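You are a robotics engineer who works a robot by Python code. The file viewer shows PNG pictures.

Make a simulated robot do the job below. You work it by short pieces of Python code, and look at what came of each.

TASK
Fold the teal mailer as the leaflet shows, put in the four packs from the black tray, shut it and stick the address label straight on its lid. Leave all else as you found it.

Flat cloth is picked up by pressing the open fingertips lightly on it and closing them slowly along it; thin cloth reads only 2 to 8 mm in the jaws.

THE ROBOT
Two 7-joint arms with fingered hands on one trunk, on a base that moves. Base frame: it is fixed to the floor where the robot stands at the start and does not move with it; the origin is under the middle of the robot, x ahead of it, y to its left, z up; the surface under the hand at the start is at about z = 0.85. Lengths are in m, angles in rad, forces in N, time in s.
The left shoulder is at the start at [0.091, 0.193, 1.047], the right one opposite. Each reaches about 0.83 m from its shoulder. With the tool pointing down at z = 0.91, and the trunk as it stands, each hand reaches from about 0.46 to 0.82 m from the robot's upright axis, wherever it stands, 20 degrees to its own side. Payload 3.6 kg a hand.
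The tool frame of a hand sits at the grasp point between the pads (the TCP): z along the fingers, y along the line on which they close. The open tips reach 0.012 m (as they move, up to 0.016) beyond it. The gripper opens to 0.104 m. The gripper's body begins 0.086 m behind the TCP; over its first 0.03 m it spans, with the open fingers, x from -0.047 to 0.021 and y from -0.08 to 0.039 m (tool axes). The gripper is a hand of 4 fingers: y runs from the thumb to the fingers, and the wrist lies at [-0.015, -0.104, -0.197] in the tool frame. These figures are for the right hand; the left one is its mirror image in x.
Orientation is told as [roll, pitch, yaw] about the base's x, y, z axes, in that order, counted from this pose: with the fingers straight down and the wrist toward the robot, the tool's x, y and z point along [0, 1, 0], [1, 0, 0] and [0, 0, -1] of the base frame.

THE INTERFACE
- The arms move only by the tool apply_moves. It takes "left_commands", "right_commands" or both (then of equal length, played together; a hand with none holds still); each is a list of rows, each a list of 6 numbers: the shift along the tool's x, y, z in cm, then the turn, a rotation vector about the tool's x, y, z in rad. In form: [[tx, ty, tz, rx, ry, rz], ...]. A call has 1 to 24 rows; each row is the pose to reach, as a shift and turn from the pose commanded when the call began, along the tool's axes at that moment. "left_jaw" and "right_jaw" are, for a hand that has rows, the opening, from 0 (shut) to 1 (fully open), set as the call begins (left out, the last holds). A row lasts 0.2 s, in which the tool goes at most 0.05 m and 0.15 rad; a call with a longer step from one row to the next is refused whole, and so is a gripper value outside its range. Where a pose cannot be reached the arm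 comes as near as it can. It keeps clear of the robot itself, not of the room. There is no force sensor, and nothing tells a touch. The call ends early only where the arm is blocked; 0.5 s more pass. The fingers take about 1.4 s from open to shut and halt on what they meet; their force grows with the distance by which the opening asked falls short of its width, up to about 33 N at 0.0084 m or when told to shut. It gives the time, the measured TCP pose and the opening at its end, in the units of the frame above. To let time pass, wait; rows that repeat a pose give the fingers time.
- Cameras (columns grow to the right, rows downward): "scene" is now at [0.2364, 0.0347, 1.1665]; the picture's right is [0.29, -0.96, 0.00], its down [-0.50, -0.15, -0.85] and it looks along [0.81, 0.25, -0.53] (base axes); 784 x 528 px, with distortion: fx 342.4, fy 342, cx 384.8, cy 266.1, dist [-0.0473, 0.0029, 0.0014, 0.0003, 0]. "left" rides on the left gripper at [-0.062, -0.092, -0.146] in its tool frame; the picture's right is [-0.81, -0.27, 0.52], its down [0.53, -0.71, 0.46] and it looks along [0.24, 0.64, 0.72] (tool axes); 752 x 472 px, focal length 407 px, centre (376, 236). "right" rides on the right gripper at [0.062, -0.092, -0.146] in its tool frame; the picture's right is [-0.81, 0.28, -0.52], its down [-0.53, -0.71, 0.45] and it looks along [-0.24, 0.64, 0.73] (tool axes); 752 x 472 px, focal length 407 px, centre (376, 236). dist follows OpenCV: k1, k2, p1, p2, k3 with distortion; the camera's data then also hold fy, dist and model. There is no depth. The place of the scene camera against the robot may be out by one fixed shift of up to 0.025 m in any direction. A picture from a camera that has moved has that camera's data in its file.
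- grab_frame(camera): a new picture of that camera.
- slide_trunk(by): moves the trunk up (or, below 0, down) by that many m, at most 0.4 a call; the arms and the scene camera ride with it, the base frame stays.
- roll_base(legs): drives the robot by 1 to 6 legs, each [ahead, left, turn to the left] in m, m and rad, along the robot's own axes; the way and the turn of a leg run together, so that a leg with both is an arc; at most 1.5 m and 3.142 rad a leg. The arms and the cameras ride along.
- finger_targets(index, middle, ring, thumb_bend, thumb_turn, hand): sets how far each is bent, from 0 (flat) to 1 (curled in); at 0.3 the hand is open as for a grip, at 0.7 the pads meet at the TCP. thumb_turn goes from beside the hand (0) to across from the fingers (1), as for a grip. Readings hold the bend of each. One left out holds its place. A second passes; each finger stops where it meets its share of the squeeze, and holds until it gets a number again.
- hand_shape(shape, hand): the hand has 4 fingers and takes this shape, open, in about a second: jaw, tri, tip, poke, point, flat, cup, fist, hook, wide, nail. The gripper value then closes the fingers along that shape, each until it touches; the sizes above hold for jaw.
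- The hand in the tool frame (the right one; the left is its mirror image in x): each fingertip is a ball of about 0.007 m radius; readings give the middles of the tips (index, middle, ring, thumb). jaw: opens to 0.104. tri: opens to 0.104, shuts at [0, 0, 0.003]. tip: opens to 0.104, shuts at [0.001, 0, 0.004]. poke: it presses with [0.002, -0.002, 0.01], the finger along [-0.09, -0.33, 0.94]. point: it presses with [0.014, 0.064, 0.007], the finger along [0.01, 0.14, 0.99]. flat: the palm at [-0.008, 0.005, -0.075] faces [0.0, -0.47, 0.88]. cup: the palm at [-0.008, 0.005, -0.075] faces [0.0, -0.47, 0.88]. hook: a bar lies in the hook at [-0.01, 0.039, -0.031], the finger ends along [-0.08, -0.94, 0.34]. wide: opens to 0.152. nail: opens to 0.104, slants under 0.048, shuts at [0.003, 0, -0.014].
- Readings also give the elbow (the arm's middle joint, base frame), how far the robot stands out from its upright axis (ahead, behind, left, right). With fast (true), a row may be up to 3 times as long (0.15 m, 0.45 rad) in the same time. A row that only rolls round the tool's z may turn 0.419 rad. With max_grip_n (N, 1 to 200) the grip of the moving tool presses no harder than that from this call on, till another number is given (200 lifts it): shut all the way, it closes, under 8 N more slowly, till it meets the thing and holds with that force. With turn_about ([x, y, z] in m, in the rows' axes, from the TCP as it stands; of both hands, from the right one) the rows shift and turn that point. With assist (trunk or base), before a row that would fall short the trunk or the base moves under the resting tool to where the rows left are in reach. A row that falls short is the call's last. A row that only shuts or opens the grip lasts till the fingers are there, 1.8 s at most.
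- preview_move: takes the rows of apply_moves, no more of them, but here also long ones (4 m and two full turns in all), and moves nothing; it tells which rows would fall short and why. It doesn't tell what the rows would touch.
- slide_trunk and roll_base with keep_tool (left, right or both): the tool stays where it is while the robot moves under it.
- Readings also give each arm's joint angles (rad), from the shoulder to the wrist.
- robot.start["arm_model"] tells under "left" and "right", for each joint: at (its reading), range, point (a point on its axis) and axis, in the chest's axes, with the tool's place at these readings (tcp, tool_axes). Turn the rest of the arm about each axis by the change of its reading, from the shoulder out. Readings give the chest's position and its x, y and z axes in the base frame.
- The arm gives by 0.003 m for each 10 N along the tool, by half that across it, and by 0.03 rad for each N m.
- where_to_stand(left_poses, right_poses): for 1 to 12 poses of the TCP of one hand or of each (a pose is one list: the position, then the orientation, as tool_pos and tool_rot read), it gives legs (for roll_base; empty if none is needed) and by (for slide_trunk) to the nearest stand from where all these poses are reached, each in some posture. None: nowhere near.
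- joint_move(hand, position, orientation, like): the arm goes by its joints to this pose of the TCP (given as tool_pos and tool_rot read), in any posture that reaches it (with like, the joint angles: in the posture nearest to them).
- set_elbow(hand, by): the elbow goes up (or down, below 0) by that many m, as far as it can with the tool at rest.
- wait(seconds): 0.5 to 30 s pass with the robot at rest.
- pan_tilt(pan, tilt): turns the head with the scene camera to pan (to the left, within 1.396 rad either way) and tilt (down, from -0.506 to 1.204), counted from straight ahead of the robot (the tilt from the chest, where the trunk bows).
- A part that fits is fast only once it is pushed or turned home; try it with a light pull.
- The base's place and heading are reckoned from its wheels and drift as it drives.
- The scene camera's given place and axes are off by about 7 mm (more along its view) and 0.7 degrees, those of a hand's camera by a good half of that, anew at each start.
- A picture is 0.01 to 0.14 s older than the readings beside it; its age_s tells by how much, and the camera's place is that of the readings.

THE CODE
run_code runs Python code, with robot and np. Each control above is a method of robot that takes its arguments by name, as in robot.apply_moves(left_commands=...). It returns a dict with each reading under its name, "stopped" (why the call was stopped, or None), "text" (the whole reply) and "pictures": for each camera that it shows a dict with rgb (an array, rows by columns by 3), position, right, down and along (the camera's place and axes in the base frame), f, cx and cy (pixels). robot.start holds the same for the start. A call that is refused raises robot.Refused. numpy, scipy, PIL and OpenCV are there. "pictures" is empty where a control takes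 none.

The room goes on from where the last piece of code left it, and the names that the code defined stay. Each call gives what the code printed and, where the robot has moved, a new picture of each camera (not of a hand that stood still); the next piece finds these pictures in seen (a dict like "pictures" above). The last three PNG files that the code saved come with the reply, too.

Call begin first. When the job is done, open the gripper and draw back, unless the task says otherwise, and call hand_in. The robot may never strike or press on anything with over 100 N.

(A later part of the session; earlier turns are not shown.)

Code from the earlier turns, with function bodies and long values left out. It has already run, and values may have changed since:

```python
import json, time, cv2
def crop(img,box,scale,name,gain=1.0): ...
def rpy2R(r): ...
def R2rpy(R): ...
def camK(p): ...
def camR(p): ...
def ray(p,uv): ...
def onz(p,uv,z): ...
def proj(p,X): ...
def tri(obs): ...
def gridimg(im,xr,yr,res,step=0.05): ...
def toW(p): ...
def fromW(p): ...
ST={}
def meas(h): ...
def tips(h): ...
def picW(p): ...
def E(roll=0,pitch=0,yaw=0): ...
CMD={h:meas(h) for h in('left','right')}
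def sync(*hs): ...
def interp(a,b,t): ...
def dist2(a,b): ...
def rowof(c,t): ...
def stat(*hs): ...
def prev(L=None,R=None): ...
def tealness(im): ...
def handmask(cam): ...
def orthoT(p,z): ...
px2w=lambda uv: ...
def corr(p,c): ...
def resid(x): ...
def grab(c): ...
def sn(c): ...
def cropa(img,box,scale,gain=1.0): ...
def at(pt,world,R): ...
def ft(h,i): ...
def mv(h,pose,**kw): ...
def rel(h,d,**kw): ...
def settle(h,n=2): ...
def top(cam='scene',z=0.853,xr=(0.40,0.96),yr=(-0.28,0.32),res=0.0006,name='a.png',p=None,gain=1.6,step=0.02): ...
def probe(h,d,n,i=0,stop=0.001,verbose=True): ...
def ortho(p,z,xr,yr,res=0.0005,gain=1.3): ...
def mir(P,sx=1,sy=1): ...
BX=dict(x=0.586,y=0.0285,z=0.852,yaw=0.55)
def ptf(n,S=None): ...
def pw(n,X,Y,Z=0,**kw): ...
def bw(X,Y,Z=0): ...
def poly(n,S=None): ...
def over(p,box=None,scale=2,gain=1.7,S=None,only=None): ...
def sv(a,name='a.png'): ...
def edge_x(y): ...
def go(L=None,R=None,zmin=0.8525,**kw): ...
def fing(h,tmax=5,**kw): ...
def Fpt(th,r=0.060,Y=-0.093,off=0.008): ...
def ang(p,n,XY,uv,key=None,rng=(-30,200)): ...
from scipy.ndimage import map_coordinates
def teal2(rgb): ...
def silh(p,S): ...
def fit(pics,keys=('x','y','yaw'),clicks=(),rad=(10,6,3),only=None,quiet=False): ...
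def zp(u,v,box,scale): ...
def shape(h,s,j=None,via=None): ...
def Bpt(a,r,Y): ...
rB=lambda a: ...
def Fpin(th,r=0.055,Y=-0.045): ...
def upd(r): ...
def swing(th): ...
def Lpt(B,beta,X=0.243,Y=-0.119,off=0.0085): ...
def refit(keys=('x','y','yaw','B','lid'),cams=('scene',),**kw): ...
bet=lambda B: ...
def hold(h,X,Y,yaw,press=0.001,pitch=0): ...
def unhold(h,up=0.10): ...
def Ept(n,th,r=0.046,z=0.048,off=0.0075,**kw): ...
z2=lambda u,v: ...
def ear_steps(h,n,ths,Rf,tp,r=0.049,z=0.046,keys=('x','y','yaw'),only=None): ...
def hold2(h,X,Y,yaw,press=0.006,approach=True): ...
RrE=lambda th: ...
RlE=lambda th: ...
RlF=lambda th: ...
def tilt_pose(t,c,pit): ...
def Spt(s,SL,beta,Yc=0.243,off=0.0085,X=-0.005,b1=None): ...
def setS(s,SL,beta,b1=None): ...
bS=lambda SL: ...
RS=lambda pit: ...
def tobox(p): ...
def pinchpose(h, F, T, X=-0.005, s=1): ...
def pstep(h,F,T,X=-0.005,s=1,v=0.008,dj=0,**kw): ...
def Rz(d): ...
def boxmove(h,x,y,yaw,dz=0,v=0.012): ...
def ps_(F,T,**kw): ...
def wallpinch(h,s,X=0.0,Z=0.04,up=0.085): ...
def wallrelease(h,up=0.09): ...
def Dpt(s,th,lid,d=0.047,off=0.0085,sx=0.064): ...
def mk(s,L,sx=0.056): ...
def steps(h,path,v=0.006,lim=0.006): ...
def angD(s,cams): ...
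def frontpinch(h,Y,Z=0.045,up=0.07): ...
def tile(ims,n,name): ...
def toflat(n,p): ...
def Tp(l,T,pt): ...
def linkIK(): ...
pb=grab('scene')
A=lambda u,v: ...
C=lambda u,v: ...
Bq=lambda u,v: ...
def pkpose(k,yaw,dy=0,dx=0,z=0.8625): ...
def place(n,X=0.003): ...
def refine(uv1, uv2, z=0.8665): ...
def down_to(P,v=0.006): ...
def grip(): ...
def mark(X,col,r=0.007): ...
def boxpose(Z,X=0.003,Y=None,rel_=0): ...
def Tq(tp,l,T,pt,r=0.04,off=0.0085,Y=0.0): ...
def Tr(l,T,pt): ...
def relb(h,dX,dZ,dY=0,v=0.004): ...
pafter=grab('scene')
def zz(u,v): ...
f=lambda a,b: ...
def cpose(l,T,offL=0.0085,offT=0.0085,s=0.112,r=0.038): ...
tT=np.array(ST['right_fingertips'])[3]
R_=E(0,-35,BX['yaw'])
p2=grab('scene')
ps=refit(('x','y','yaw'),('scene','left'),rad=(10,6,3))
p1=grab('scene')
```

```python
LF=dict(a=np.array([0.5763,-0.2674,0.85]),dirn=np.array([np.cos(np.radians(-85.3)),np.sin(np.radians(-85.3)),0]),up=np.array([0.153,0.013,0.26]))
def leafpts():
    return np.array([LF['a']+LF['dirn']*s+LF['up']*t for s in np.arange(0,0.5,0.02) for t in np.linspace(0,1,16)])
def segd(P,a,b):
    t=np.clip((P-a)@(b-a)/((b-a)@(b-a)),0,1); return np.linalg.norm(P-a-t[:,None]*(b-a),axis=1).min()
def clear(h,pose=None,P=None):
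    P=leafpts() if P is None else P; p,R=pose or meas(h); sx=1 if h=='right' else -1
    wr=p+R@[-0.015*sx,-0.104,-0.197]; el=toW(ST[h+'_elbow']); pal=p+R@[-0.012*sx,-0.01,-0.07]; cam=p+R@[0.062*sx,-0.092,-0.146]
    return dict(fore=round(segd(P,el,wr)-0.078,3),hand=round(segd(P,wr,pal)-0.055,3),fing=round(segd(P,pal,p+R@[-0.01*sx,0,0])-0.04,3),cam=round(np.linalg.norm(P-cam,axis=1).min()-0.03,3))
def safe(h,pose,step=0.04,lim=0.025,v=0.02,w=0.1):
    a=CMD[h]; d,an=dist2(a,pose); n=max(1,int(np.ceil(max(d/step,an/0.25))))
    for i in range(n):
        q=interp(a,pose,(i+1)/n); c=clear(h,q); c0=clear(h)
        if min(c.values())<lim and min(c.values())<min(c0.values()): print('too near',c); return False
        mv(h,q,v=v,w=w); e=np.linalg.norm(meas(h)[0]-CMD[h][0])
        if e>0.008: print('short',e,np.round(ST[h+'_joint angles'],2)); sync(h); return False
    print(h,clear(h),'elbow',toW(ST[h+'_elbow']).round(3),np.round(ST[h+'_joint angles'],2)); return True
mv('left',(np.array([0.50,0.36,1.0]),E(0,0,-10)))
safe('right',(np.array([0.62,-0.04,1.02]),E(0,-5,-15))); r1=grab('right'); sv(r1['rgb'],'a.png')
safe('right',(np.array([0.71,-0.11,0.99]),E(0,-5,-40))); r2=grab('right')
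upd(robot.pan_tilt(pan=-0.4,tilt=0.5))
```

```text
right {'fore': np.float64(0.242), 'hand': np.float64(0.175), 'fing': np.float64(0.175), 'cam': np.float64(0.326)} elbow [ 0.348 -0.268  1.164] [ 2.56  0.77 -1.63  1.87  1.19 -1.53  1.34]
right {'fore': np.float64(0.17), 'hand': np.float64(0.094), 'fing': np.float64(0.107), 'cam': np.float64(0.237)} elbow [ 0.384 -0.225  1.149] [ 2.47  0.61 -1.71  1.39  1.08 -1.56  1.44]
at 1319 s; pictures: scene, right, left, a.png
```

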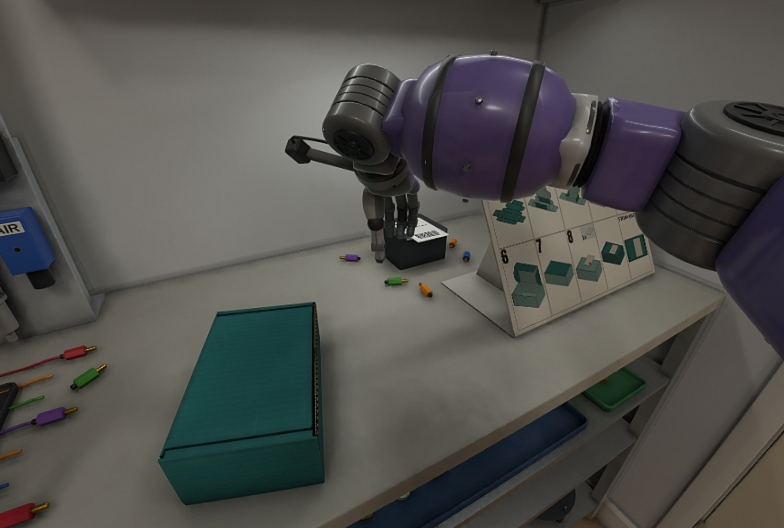

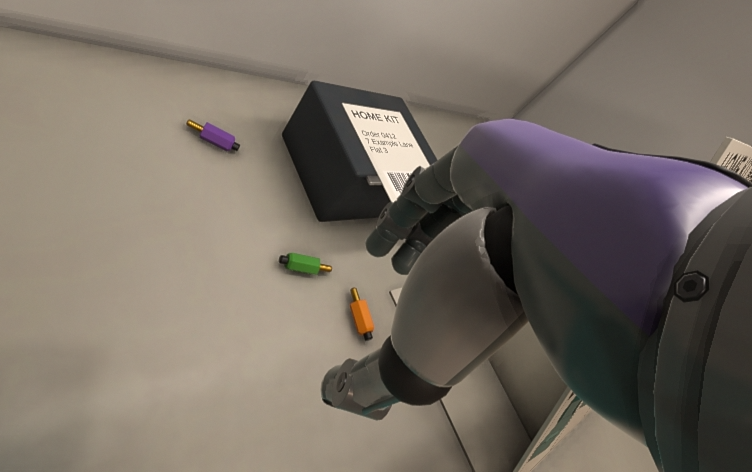

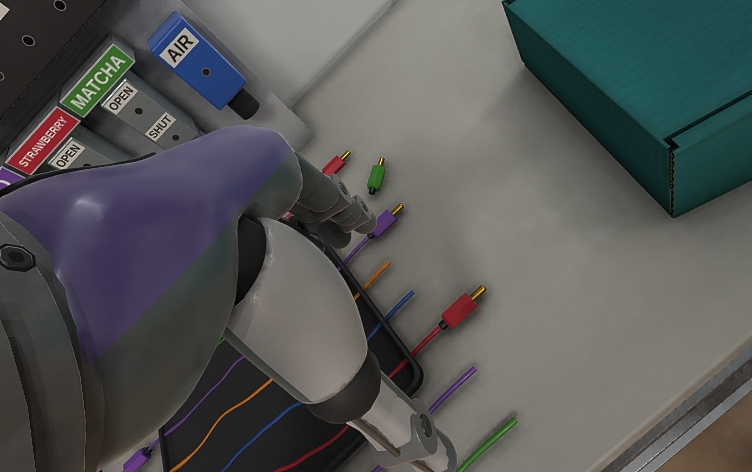

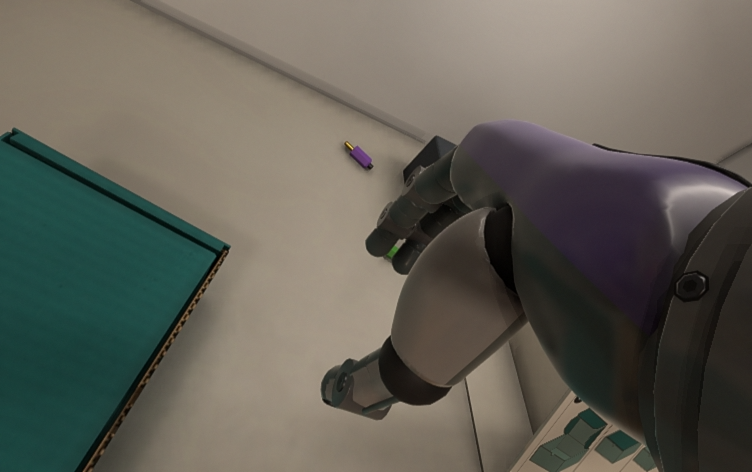

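```python
safe('right',(np.array([0.745,-0.15,0.985]),E(0,3,-52))); r3=grab('right'); s3_=grab('scene')
safe('right',(np.array([0.70,-0.16,0.945]),E(0,-12,-50))); r4=grab('right')
sv(r3['rgb'],'a.png')
```

```text
right {'fore': np.float64(0.116), 'hand': np.float64(0.057), 'fing': np.float64(0.072), 'cam': np.float64(0.184)} elbow [ 0.411 -0.18   1.14 ] [ 2.42  0.45 -1.67  0.9   1.17 -1.57  1.31]
right {'fore': np.float64(0.146), 'hand': np.float64(0.057), 'fing': np.float64(0.068), 'cam': np.float64(0.202)} elbow [ 0.376 -0.243  1.126] [ 2.42  0.68 -1.8   1.51  0.92 -1.61  1.68]
at 1325 s; pictures: scene, right, a.png
```

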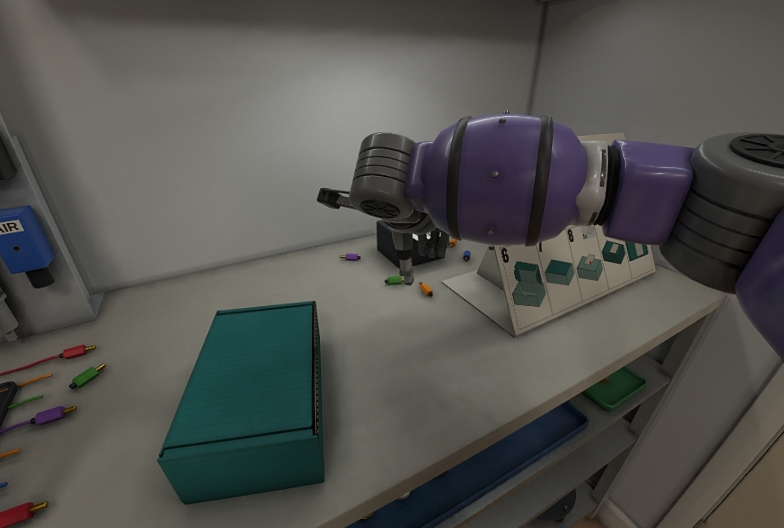

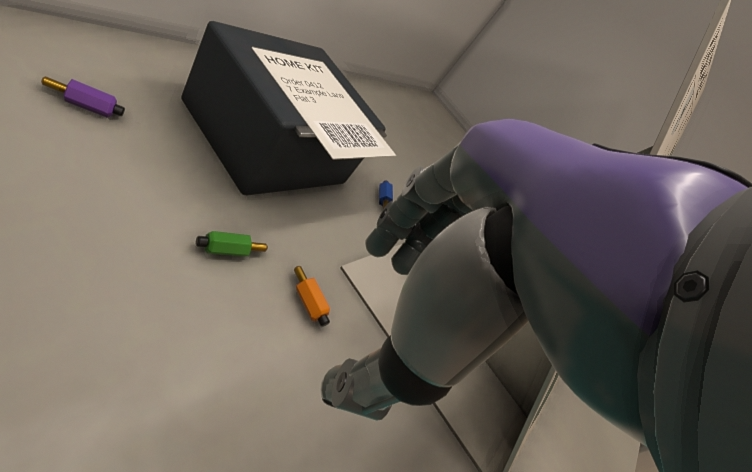

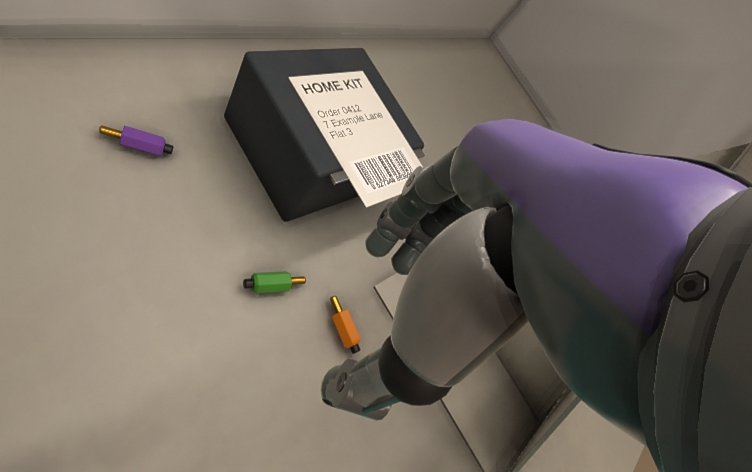

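```python
sv(cropa(r4['rgb'],(170,10,410,200),4.5,1.3),'a.png'); sv(cropa(r3['rgb'],(210,35,450,230),4.5,1.3),'b.png'); 
sv(cropa(pb['rgb'],(700,180,784,300),6,1.3),'c0.png')
sv(cropa(pafter['rgb'],(520,115,640,200),8,1.3),'c.png')
```

```text
at 1325 s; pictures: b.png, c0.png, c.png
```

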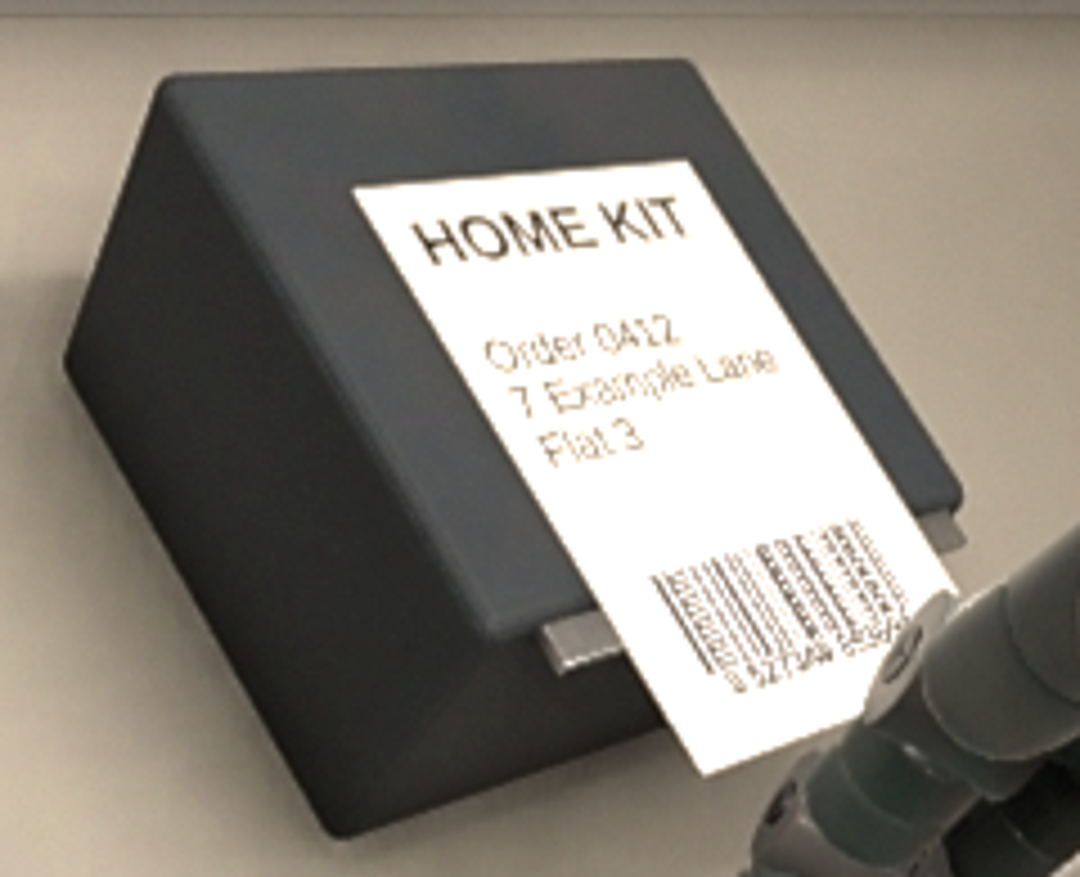

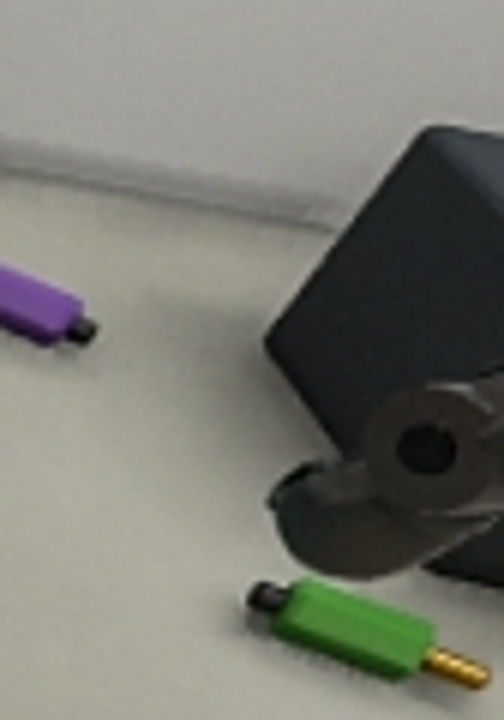

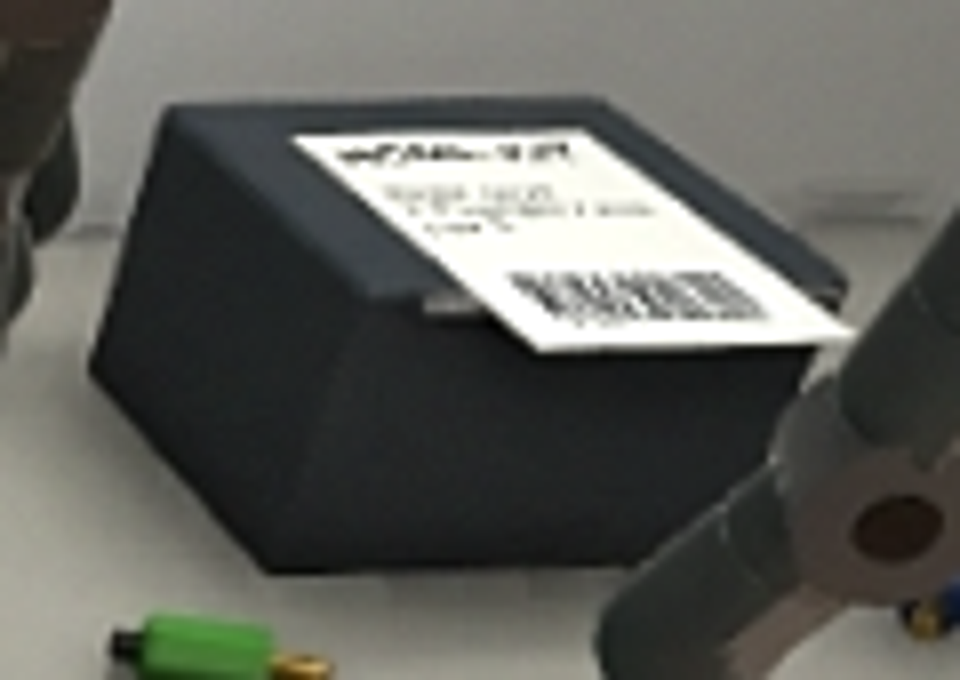

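```python
Z3=lambda u,v:(r3,np.array([210+u/4.5-0.39,35+v/4.5-0.39])); ZS=lambda u,v:(pafter,np.array([520+u/8-0.44,115+v/8-0.44])); R4=lambda u,v:(r4,np.array([u,v],float))
def quad(p,c,thr=None,skip=()):
    g=p['rgb'].astype(float).mean(2); c=np.array(c,float); ctr=c.mean(0); lines=[]
    for i in range(4):
        a,b=c[i],c[(i+1)%4]; d=(b-a)/np.linalg.norm(b-a); n=np.array([d[1],-d[0]]); n*=np.sign((a-ctr)@n); pts=[]
        for t in np.linspace(0.08,0.92,40):
            q=a+(b-a)*t; ss=np.arange(-3,3.01,0.25); pr=map_coordinates(g,[q[1]+ss*n[1],q[0]+ss*n[0]],order=1)
            if pr[:3].mean()-pr[-3:].mean()<30: continue
            m=(pr[:3].mean()+pr[-3:].mean())/2; j=np.argmax(pr<m)
            if j>0: pts.append(q+n*(ss[j-1]+0.25*(pr[j-1]-m)/(pr[j-1]-pr[j])))
        pts=np.array(pts,np.float32); l=cv2.fitLine(pts,cv2.DIST_HUBER,0,0.01,0.01).ravel(); lines.append(np.cross([l[2],l[3],1],[l[2]+l[0],l[3]+l[1],1]))
    out=[np.cross(lines[i-1],lines[i]) for i in range(4)]; return np.array([o[:2]/o[2] for o in out])
q4=quad(r4,[(252,47),(322,60),(395,155),(333,159)]); print(q4.round(1))
obsL=[[Z3(352,188),ZS(287,137),(r4,q4[0])],[Z3(687,161),ZS(580,130),(r4,q4[1])],[ZS(862,340),(r4,q4[2])],[Z3(703,777),ZS(538,353),(r4,q4[3])]]
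LC=[]
for o in obsL: X,e=tri(o); LC.append(X); print(X.round(4),e)
LC=np.array(LC); print('sides',[np.linalg.norm(LC[i]-LC[(i+1)%4]).round(4) for i in range(4)])
for nm,o in dict(prFL=[Z3(490,638),ZS(368,300),R4(287,131)],prBL=[Z3(165,78),ZS(165,105),R4(209,22)],prFR=[Z3(960,495),ZS(848,282)],barL=[Z3(560,670),ZS(428,312),R4(300,137)],footFL=[Z3(338,838),ZS(268,574),R4(245,194)]).items(): X,e=tri(o); print(nm,X.round(4),e)
for z in (0.91,0.915,0.92): 
    Q=np.array([onz(r4,u,z) for u in q4]); print(z,Q[:,:2].round(4).tolist(),[np.linalg.norm(Q[i]-Q[(i+1)%4]).round(4) for i in range(4)])
```

```text
[[251.   46. ]
 [323.3  61.7]
 [396.5 154.9]
 [333.2 158.7]]
[ 0.929  -0.2131  0.9243] [array([-0.1, -0.1]), array([ 0.7, -0.7]), array([-1.7,  1.5])]
[ 0.9337 -0.289   0.9255] [array([0.3, 0.3]), array([ 0.7, -0.8]), array([-1.8,  1. ])]
[ 0.8183 -0.2978  0.9254] [array([ 0.8, -0.9]), array([-1.6,  1.5])]
[ 0.8138 -0.2234  0.9231] [array([ 0.7, -0.2]), array([ 0.6, -0.7]), array([-2.1,  1.4])]
sides [np.float64(0.0761), np.float64(0.1157), np.float64(0.0745), np.float64(0.1157)]
prFL [ 0.8449 -0.201   0.9196] [array([1.7, 1.4]), array([ 1.1, -0.2]), array([-4.4, -1.6])]
prBL [ 0.9538 -0.1913  0.9215] [array([ 0.1, -0.1]), array([ 0.2, -0.2]), array([-0.7,  0.5])]
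prFR [ 0.8571 -0.3177  0.9198] [array([-0.4,  0.2]), array([ 0.2, -0.1])]
barL [ 0.8379 -0.21    0.9201] [array([1.1, 0.2]), array([ 0.3, -0.2]), array([-1.9,  0. ])]
footFL [ 0.8461 -0.2005  0.85  ] [array([ 0.5, -0.1]), array([ 0.7, -0.3]), array([-2.2,  0.7])]
0.91 [[0.9577, -0.2346], [0.965, -0.3215], [0.8364, -0.331], [0.8285, -0.2444]] [np.float64(0.0872), np.float64(0.1289), np.float64(0.087), np.float64(0.1296)]
0.915 [[0.9487, -0.2281], [0.9557, -0.3123], [0.8312, -0.3215], [0.8234, -0.2375]] [np.float64(0.0845), np.float64(0.1249), np.float64(0.0843), np.float64(0.1256)]
0.92 [[0.9396, -0.2215], [0.9464, -0.303], [0.8259, -0.3119], [0.8184, -0.2307]] [np.float64(0.0818), np.float64(0.1209), np.float64(0.0816), np.float64(0.1216)]
at 1325 s; pictures: none, as the robot has not moved
```

```python
safe('right',(np.array([0.62,-0.05,1.02]),E(0,-5,-10)))
safe('right',(np.array([0.58,0.03,1.01]),E(0,0,60)))
shape('right','wide',1.0); TW=np.array(ST['right_fingertips']); print(ST['right_finger_gap'])
upd(robot.pan_tilt(pan=0.0,tilt=0.75)); ps=refit(('x','y','yaw'),('scene','left'),rad=(6,3))
tW=(TW[:2].mean(0)+TW[3])/2; print(tW)
Pw=at(tW,bw(0,0,0.05),E(0,0,BX['yaw'])); safe('right',(Pw[0]+[0,0,0.045],Pw[1])); settle('right'); print(tobox(tips('right')).round(4))
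```

```text
right {'fore': np.float64(0.237), 'hand': np.float64(0.168), 'fing': np.float64(0.167), 'cam': np.float64(0.318)} elbow [ 0.342 -0.28   1.158] [ 2.55  0.82 -1.61  1.88  1.2  -1.47  1.23]
right {'fore': np.float64(0.2), 'hand': np.float64(0.225), 'fing': np.float64(0.255), 'cam': np.float64(0.308)} elbow [ 0.356 -0.27   1.125] [ 2.39  0.79 -1.42  1.7   1.84 -1.21 -0.11]
right wide [0.14, 0.16, 0.13, 0.0, 1.0] [[0.006, 0.0815, -0.0143], [-0.011, 0.0831, -0.0132], [-0.0273, 0.0837, -0.0161], [-0.0004, -0.0838, -0.0154]]
0.1519
fit {'x': 0.5972, 'y': 0.1029, 'yaw': 76.9} n 433 med px 0.69
[-0.0014 -0.0008 -0.0146]
right {'fore': np.float64(0.177), 'hand': np.float64(0.234), 'fing': np.float64(0.317), 'cam': np.float64(0.304)} elbow [ 0.398 -0.215  1.093] [ 2.24  0.58 -1.47  1.53  1.88 -1.11 -0.43]
[[ 0.084   0.0076  0.0959]
 [ 0.0856 -0.0094  0.0948]
 [ 0.0862 -0.0257  0.0976]
 [-0.0813  0.0011  0.0958]]
at 1346 s; pictures: scene, right
```

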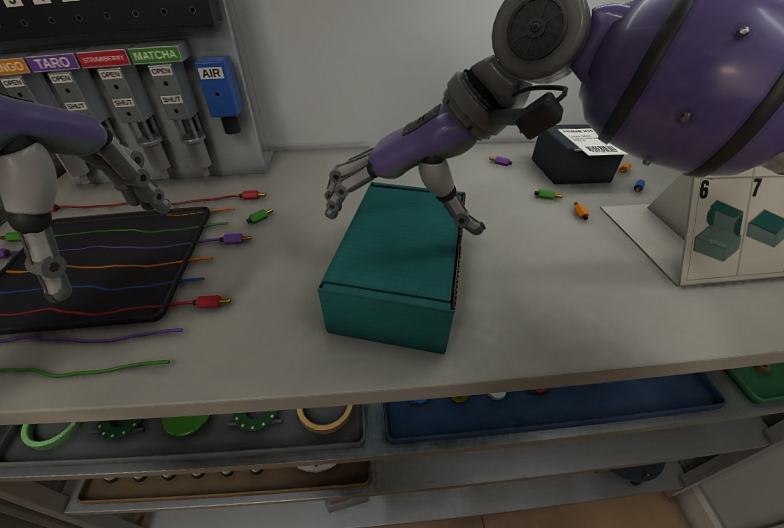

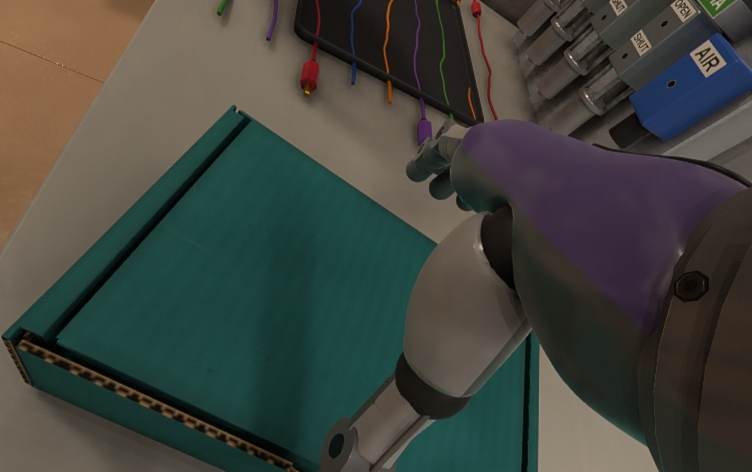

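```python
import inspect
print(BX)
stat()
```

```text
{'x': np.float64(0.59716618995544), 'y': np.float64(0.1028617403350612), 'z': 0.852, 'yaw': np.float64(76.9149079696849), 'F': 89.5, 'B': 90, 'lid': 91, 'T': 89, 'eFL': 90, 'eBL': 90, 'dL': 92, 'SL': 90, 'pL': 90, 'IL': 90, 'eFR': 90, 'eBR': 90, 'dR': 93, 'SR': 90, 'pR': 90, 'IR': 90}
left pos [0.4992 0.3586 1.0007] rpy [  0.1   0.1 -10. ] err mm [-0.8 -1.4  0.7] deg 0.2 gap 0.0971 bend [0.31, 0.3, 0.3, 0.34, 0.97] q [2.145, 1.264, -1.047, 2.246, 1.414, -1.518, 0.791]
right pos [0.5962 0.1057 0.933 ] rpy [ 0.1 -0.4 76.9] err mm [0.3 1.8 0.6] deg 0.4 gap 0.1519 bend [0.14, 0.16, 0.13, 0.0, 1.0] q [2.234, 0.579, -1.468, 1.532, 1.88, -1.108, -0.431]
at 1346 s; pictures: none, as the robot has not moved
```

```python
ps=grab('scene'); pr=grab('right'); pl=grab('left')
sv(cropa(ps['rgb'],(0,0,784,528),2,1.3),'a.png')
sv(cropa(pr['rgb'],(0,0,752,472),1.5,1.3),'b.png')
```

```text
at 1348 s; pictures: a.png, b.png
```

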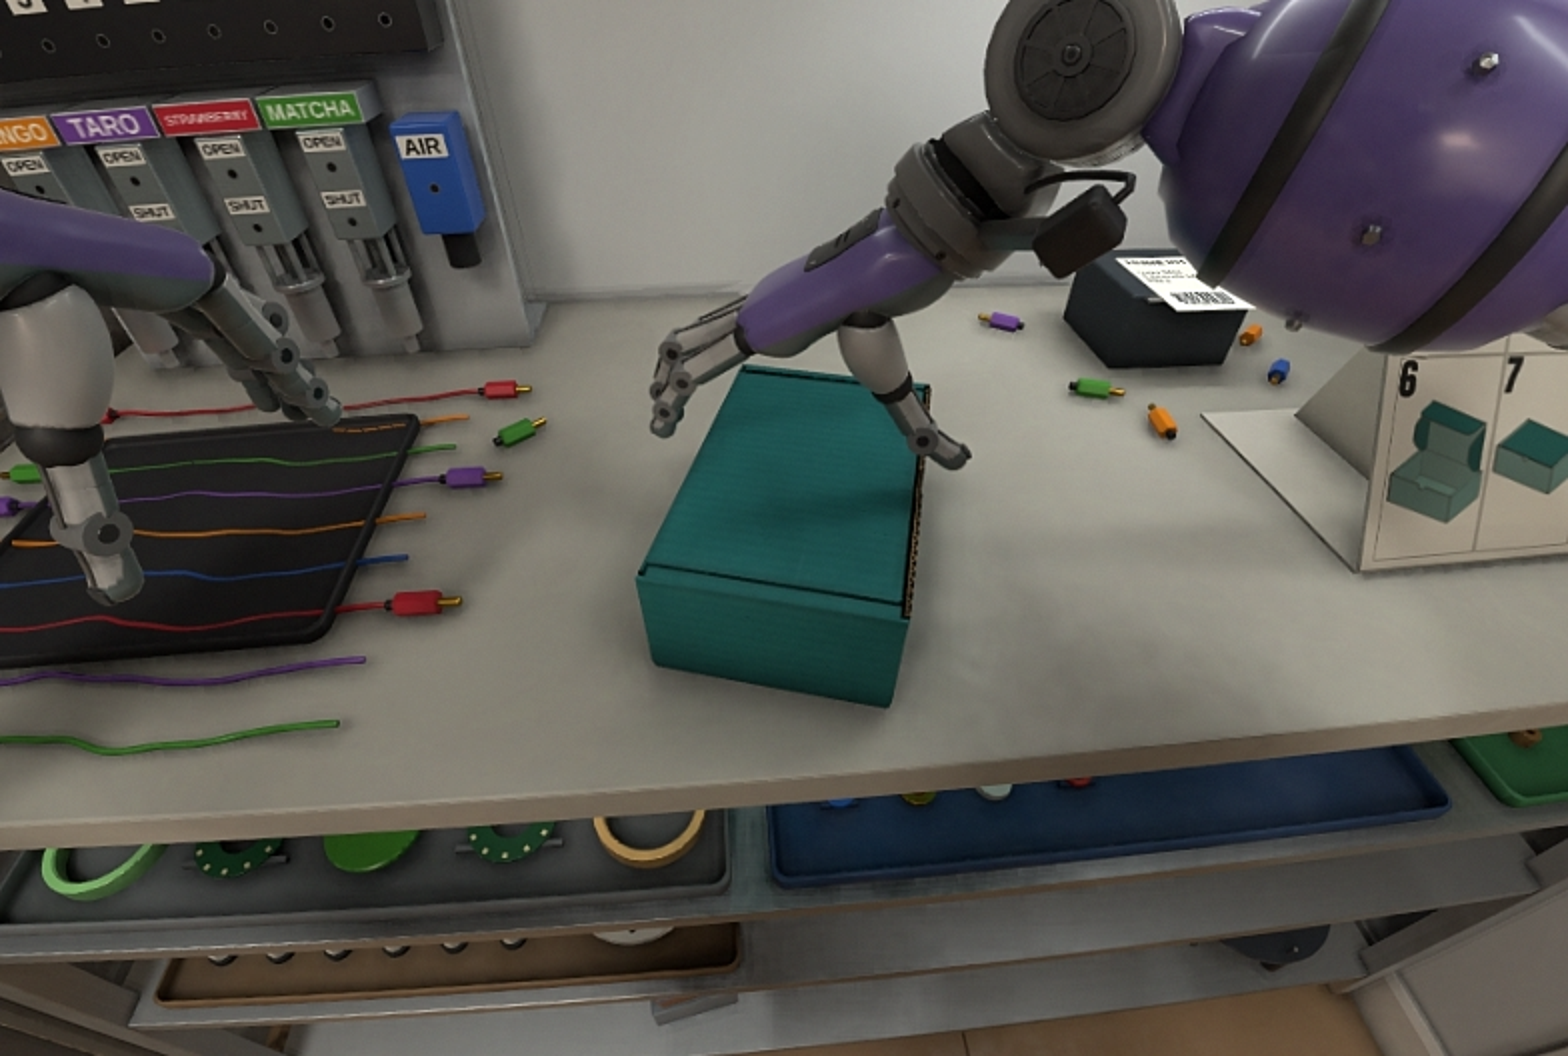

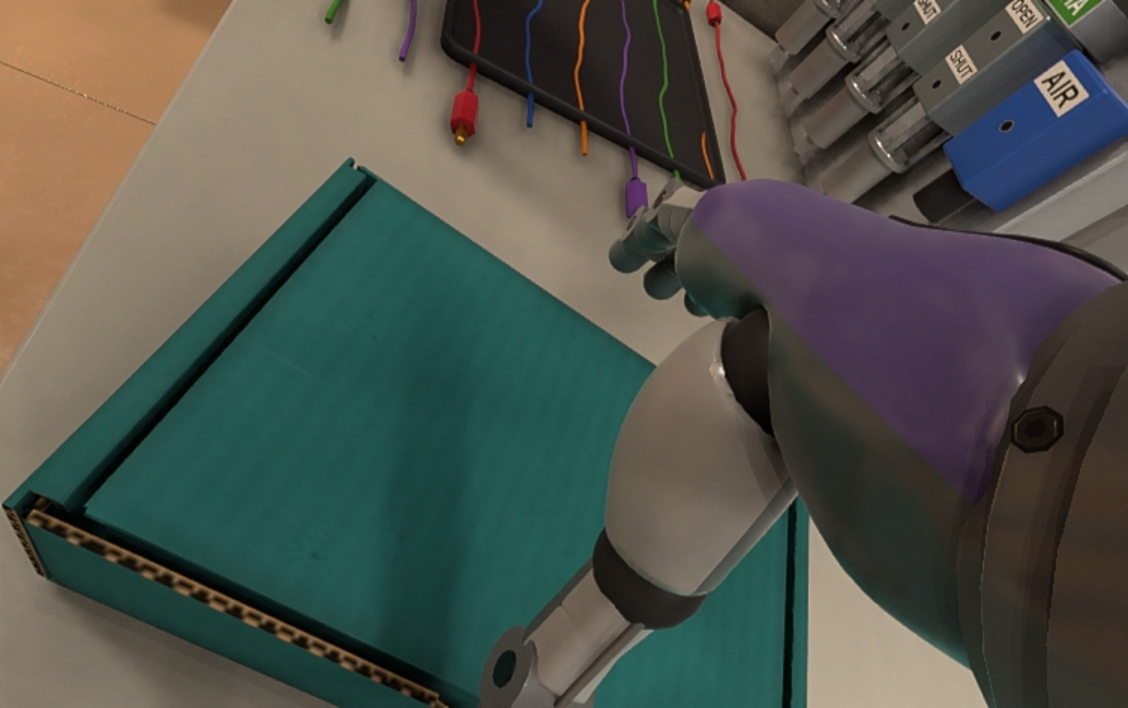

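```python
print(tobox(tips('right')).round(4))
for Z in (0.08,0.07,0.064,0.058):
    P=at(tW,bw(0,0,Z),E(0,0,BX['yaw']))
    mv('right',P,v=0.008)
    e=meas('right')[0]-CMD['right'][0]
    print(Z,'err',(e*1000).round(1),tobox(tips('right')).round(4).tolist(),ST['right_bend'])
    if np.linalg.norm(e)>0.004: break
print(clear('right'))
```

```text
[[ 0.084   0.0076  0.0959]
 [ 0.0856 -0.0094  0.0948]
 [ 0.0862 -0.0257  0.0976]
 [-0.0813  0.0011  0.0958]]
0.08 err [0.5 1.9 2. ] [[0.0841, 0.0074, 0.0823], [0.0857, -0.0096, 0.0812], [0.0863, -0.0259, 0.084], [-0.0812, 0.0009, 0.0822]] [0.14, 0.16, 0.13, 0.0, 1.0]
0.07 err [1.1 2.2 1.8] [[0.0845, 0.0069, 0.0721], [0.0861, -0.0101, 0.0709], [0.0867, -0.0264, 0.0738], [-0.0808, 0.0004, 0.072]] [0.14, 0.16, 0.13, 0.0, 1.0]
0.064 err [0.9 1.5 0.6] [[0.0838, 0.0069, 0.0649], [0.0854, -0.0101, 0.0637], [0.086, -0.0264, 0.0666], [-0.0816, 0.001, 0.0654]] [0.14, 0.16, 0.13, 0.0, 1.0]
0.058 err [1.5 3.1 5.7] [[0.0856, 0.007, 0.0632], [0.0873, -0.01, 0.0621], [0.0879, -0.0263, 0.0649], [-0.0813, 0.0009, 0.0664]] [0.14, 0.16, 0.13, 0.0, 1.0]
{'fore': np.float64(0.165), 'hand': np.float64(0.23), 'fing': np.float64(0.318), 'cam': np.float64(0.3)}
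at 1353 s; pictures: scene, right
```

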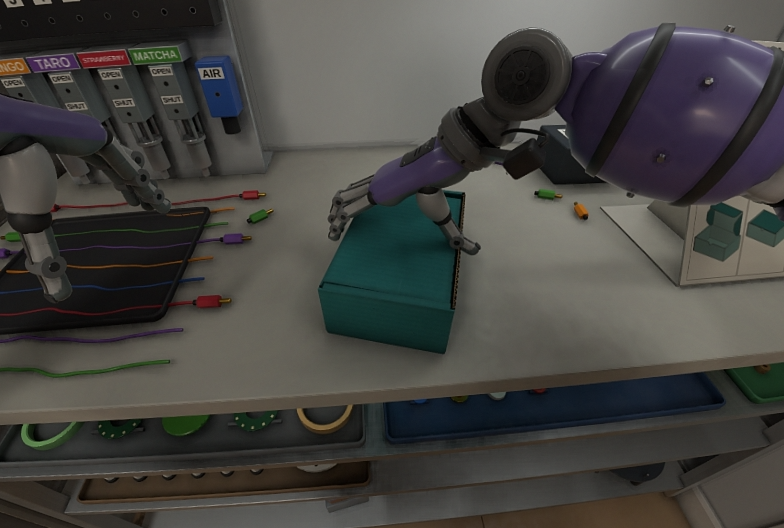

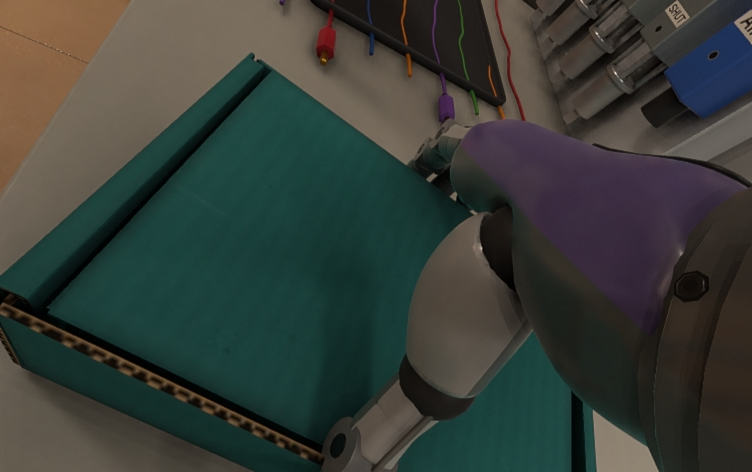

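```python
mv('right',at(tW,bw(0,0,0.07),E(0,0,BX['yaw'])),v=0.008)
mv('right',at(tW,bw(-0.0095,0,0.07),E(0,0,BX['yaw'])),v=0.008)
for Z in (0.064,0.059):
    mv('right',at(tW,bw(-0.0095,0,Z),E(0,0,BX['yaw'])),v=0.008)
    e=meas('right')[0]-CMD['right'][0]
    print(Z,'err',(e*1000).round(1),tobox(tips('right')).round(4).tolist(),ST['right_bend'])
    if np.linalg.norm(e)>0.004: break
ps=grab('scene'); sv(cropa(ps['rgb'],(280,140,520,370),4,1.5),'a.png')
```

```text
0.064 err [-0.2  2.4  1.9] [[0.0771, 0.009, 0.0664], [0.0766, -0.0085, 0.0651], [0.0772, -0.0248, 0.068], [-0.0898, 0.0014, 0.0656]] [0.13, 0.16, 0.13, 0.0, 1.0]
0.059 err [1.  1.5 2.3] [[0.0747, 0.0074, 0.0614], [0.0759, -0.0102, 0.0607], [0.0765, -0.0265, 0.0636], [-0.0923, 0.0006, 0.0613]] [0.14, 0.16, 0.13, 0.0, 1.0]
at 1359 s; pictures: scene, right, a.png
```

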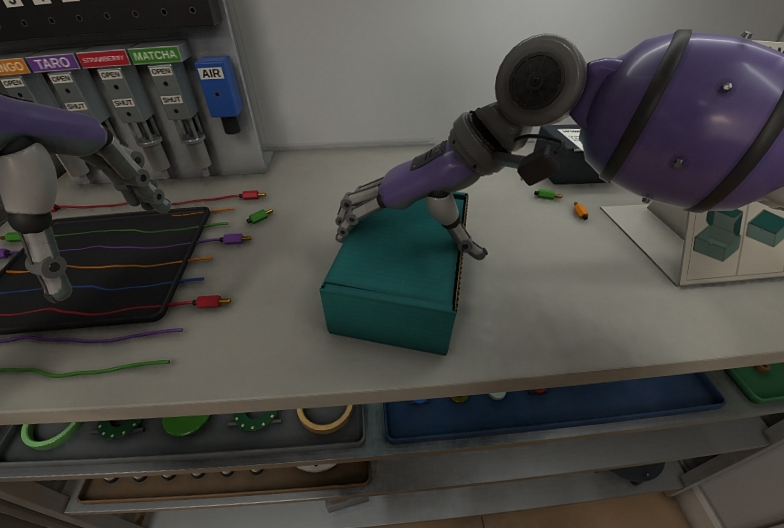

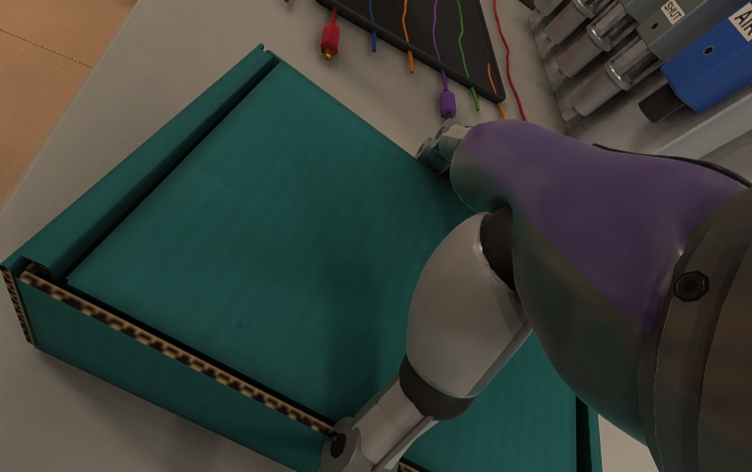

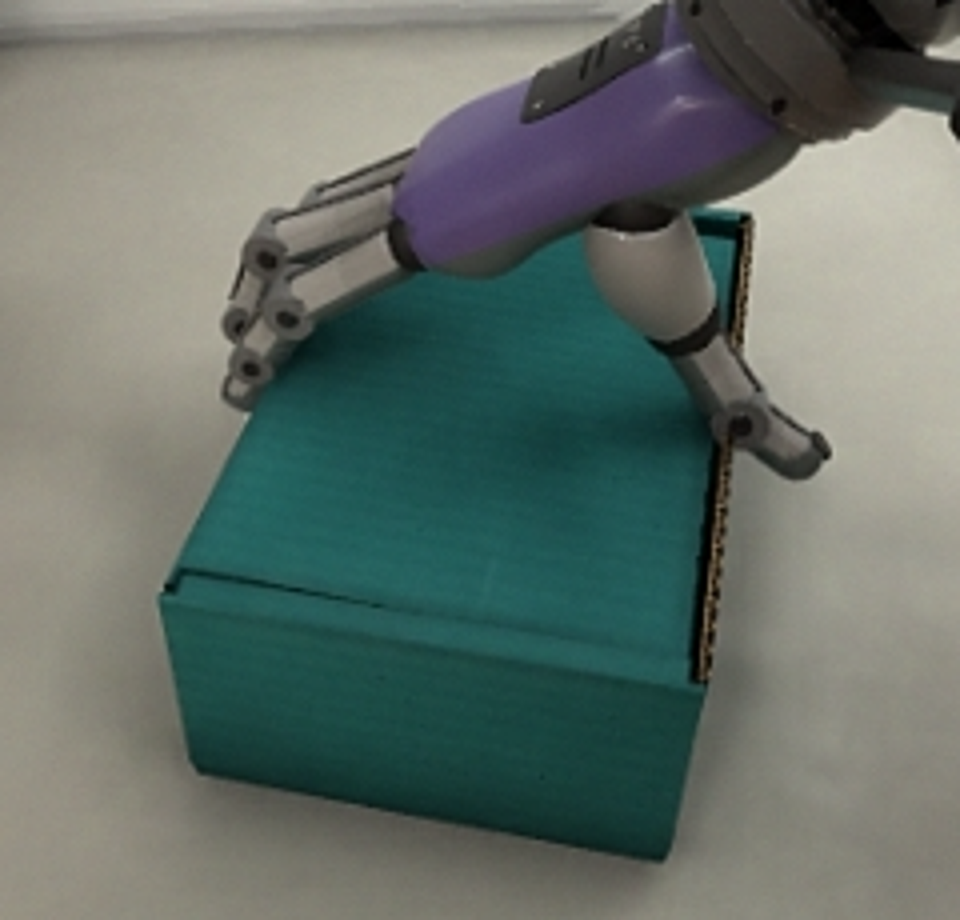

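```python
rel('right',(0,0,0.035),v=0.01)
ps=refit(('x','y','yaw'))
print(BX['x'],BX['y'],BX['yaw'])
tM=ft('right',1)
# check sign of pitch: thumb must rise
for pit in (15,-15):
    P=at(tM,bw(0.088,-0.07,0.05),E(0,pit,BX['yaw']))
    print(pit,tobox(P[0]+np.array(ST['right_fingertips'])@P[1].T).round(3).tolist())
```

```text
fit {'x': 0.5963, 'y': 0.1001, 'yaw': 76.4} n 259 med px 0.45
0.5962560341289794 0.10010316550763247 76.38664357892354
15 [[0.087, -0.052, 0.051], [0.088, -0.07, 0.05], [0.089, -0.086, 0.053], [-0.073, -0.058, 0.095]]
-15 [[0.087, -0.052, 0.05], [0.088, -0.07, 0.05], [0.088, -0.086, 0.053], [-0.074, -0.058, 0.009]]
at 1362 s; pictures: scene, right
```

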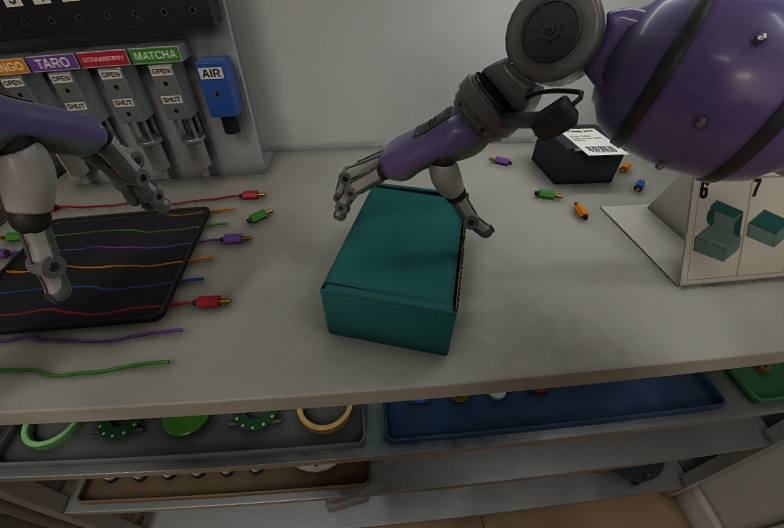

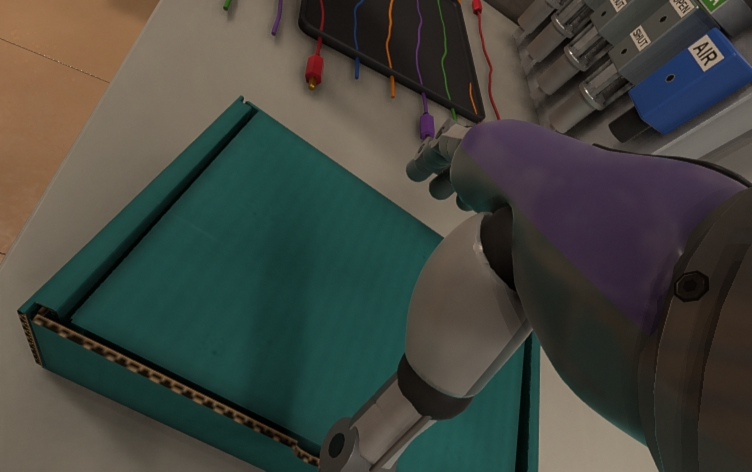

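```python
Ph=at(tM,bw(0.088,-0.07,0.10),E(0,15,BX['yaw']))
Pl=at(tM,bw(0.088,-0.07,0.052),E(0,15,BX['yaw']))
def rotabout(P,c,d):
    c=np.array([c[0],c[1],0.]); return (Rz(d)@(P[0]-c)+c,Rz(d)@P[1])
piv=bw(0,0.07,0)
Pc=at(tM,bw(0.076,-0.07,0.052),E(0,15,BX['yaw']))
prev(R=[Ph,Pl]+[rotabout(Pc,piv,d) for d in (-20,-40,-66)])
print([clear('right',p) for p in [Ph,Pl,rotabout(Pc,piv,-30),rotabout(Pc,piv,-66)]])
```

```text
every row is in reach
right fingertips at the last pose, as now bent (base frame): [[0.667, 0.198, 0.906], [0.666, 0.181, 0.904], [0.666, 0.164, 0.908], [0.507, 0.207, 0.95]]
[{'fore': np.float64(0.169), 'hand': np.float64(0.254), 'fing': np.float64(0.31), 'cam': np.float64(0.31)}, {'fore': np.float64(0.161), 'hand': np.float64(0.248), 'fing': np.float64(0.314), 'cam': np.float64(0.303)}, {'fore': np.float64(0.164), 'hand': np.float64(0.209), 'fing': np.float64(0.239), 'cam': np.float64(0.294)}, {'fore': np.float64(0.194), 'hand': np.float64(0.201), 'fing': np.float64(0.211), 'cam': np.float64(0.329)}]
at 1364 s; pictures: scene
```

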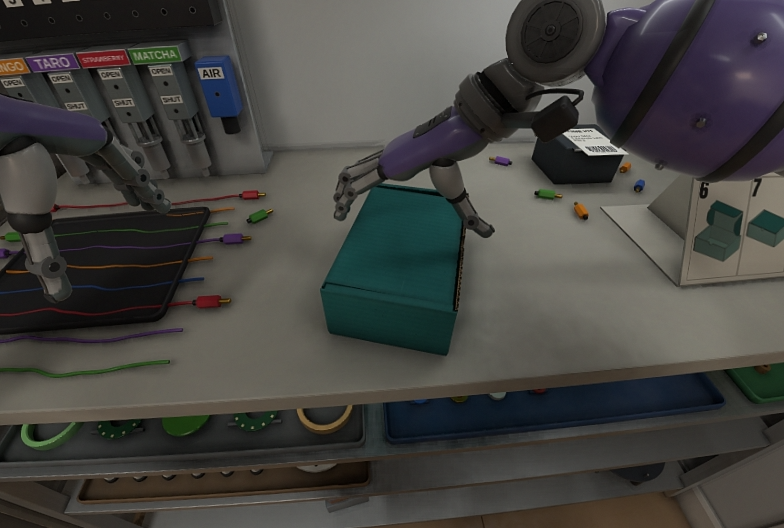

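```python
ok=safe('right',Ph) and safe('right',Pl,v=0.01) and safe('right',Pc,v=0.005)
print(ok, tobox(tips('right')).round(4).tolist())
if ok:
    mv('right',[rotabout(Pc,piv,d) for d in (-5,-10,-15,-20)],v=0.006,w=0.04)
    stat('right')
    c=rotabout((np.array([BX['x'],BX['y'],0]),np.eye(3)),piv,-20)[0]
    BX.update(x=c[0],y=c[1],yaw=BX['yaw']-20)
    print('pred',BX['x'],BX['y'],BX['yaw'])
    ps=refit(('x','y','yaw'))
    over(ps[0])
```

```text
right {'fore': np.float64(0.202), 'hand': np.float64(0.254), 'fing': np.float64(0.311), 'cam': np.float64(0.31)} elbow [ 0.425 -0.126  1.123] [ 2.34  0.27 -1.5   0.98  1.87 -1.44 -0.61]
right {'fore': np.float64(0.184), 'hand': np.float64(0.247), 'fing': np.float64(0.315), 'cam': np.float64(0.302)} elbow [ 0.431 -0.136  1.093] [ 2.25  0.3  -1.51  1.04  1.82 -1.36 -0.6 ]
right {'fore': np.float64(0.178), 'hand': np.float64(0.236), 'fing': np.float64(0.303), 'cam': np.float64(0.292)} elbow [ 0.427 -0.147  1.094] [ 2.25  0.34 -1.5   1.08  1.82 -1.37 -0.6 ]
True [[0.0767, -0.0523, 0.0542], [0.0777, -0.0699, 0.0531], [0.079, -0.0862, 0.0558], [-0.0833, -0.0594, 0.0965]]
right pos [0.6321 0.0402 0.913 ] rpy [ 0.2 14.8 56.4] err mm [0.7 1.5 0.2] deg 0.3 gap 0.1513 bend [0.14, 0.16, 0.13, 0.0, 1.0] q [2.272, 0.536, -1.532, 1.372, 1.698, -1.292, -0.147]
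pred 0.5865180580253528 0.07782797442644768 56.38664357892354
fit {'x': 0.5882, 'y': 0.0713, 'yaw': 64.5} n 295 med px 1.00
at 1375 s; pictures: scene, right
```

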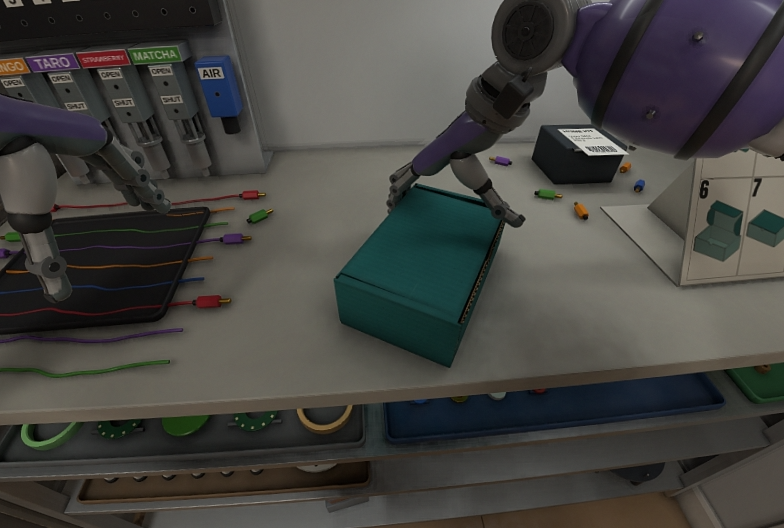

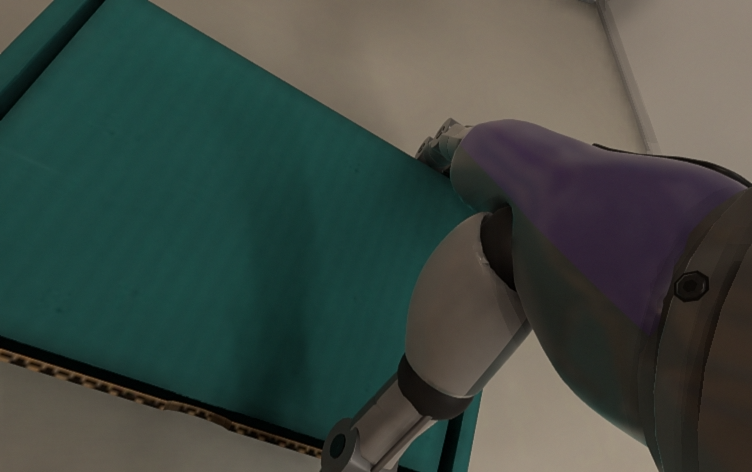

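```python
ps=refit(('x','y','yaw'),rad=(6,3))
print(tobox(tips('right')).round(4).tolist())
tI=ft('right',0)
hy=BX['yaw']-12
mv('right',at(tI,bw(0.086,-0.06,0.054),E(0,15,hy)),v=0.008)
mv('right',at(tI,bw(0.086,-0.088,0.054),E(0,15,hy)),v=0.008)
Pc=at(tI,bw(0.076,-0.088,0.054),E(0,15,hy)); mv('right',Pc,v=0.006)
piv=bw(0,0.09,0)
mv('right',[rotabout(Pc,piv,d) for d in (-5,-10,-15,-20)],v=0.006,w=0.04)
c=rotabout((np.array([BX['x'],BX['y'],0]),np.eye(3)),piv,-20)[0]
BX.update(x=c[0],y=c[1],yaw=BX['yaw']-20)
print('pred',BX['x'],BX['y'],BX['yaw'])
ps=refit(('x','y','yaw')); ps=refit(('x','y','yaw'),rad=(6,3))
o=over(ps[0],box=(280,140,600,400),scale=3)
print(type(o))
if o is not None: sv(np.array(o),'a.png')
print(tobox(tips('right')).round(4).tolist(),clear('right'))
```

```text
fit {'x': 0.588, 'y': 0.0708, 'yaw': 64.2} n 289 med px 0.80
[[0.075, -0.0586, 0.0546], [0.0731, -0.0753, 0.0525], [0.0727, -0.0925, 0.0557], [-0.0847, -0.0427, 0.0966]]
pred 0.5697012101961535 0.04548052875724029 44.16183452788327
fit {'x': 0.5686, 'y': 0.0417, 'yaw': 46.0} n 282 med px 0.19
fit {'x': 0.5685, 'y': 0.0414, 'yaw': 45.9} n 291 med px 0.21
<class 'numpy.ndarray'>
[[0.0788, -0.0884, 0.0557], [0.0759, -0.1044, 0.0525], [0.0725, -0.1217, 0.0563], [-0.079, -0.0559, 0.0968]] {'fore': np.float64(0.156), 'hand': np.float64(0.18), 'fing': np.float64(0.202), 'cam': np.float64(0.277)}
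at 1386 s; pictures: scene, right, a.png
```

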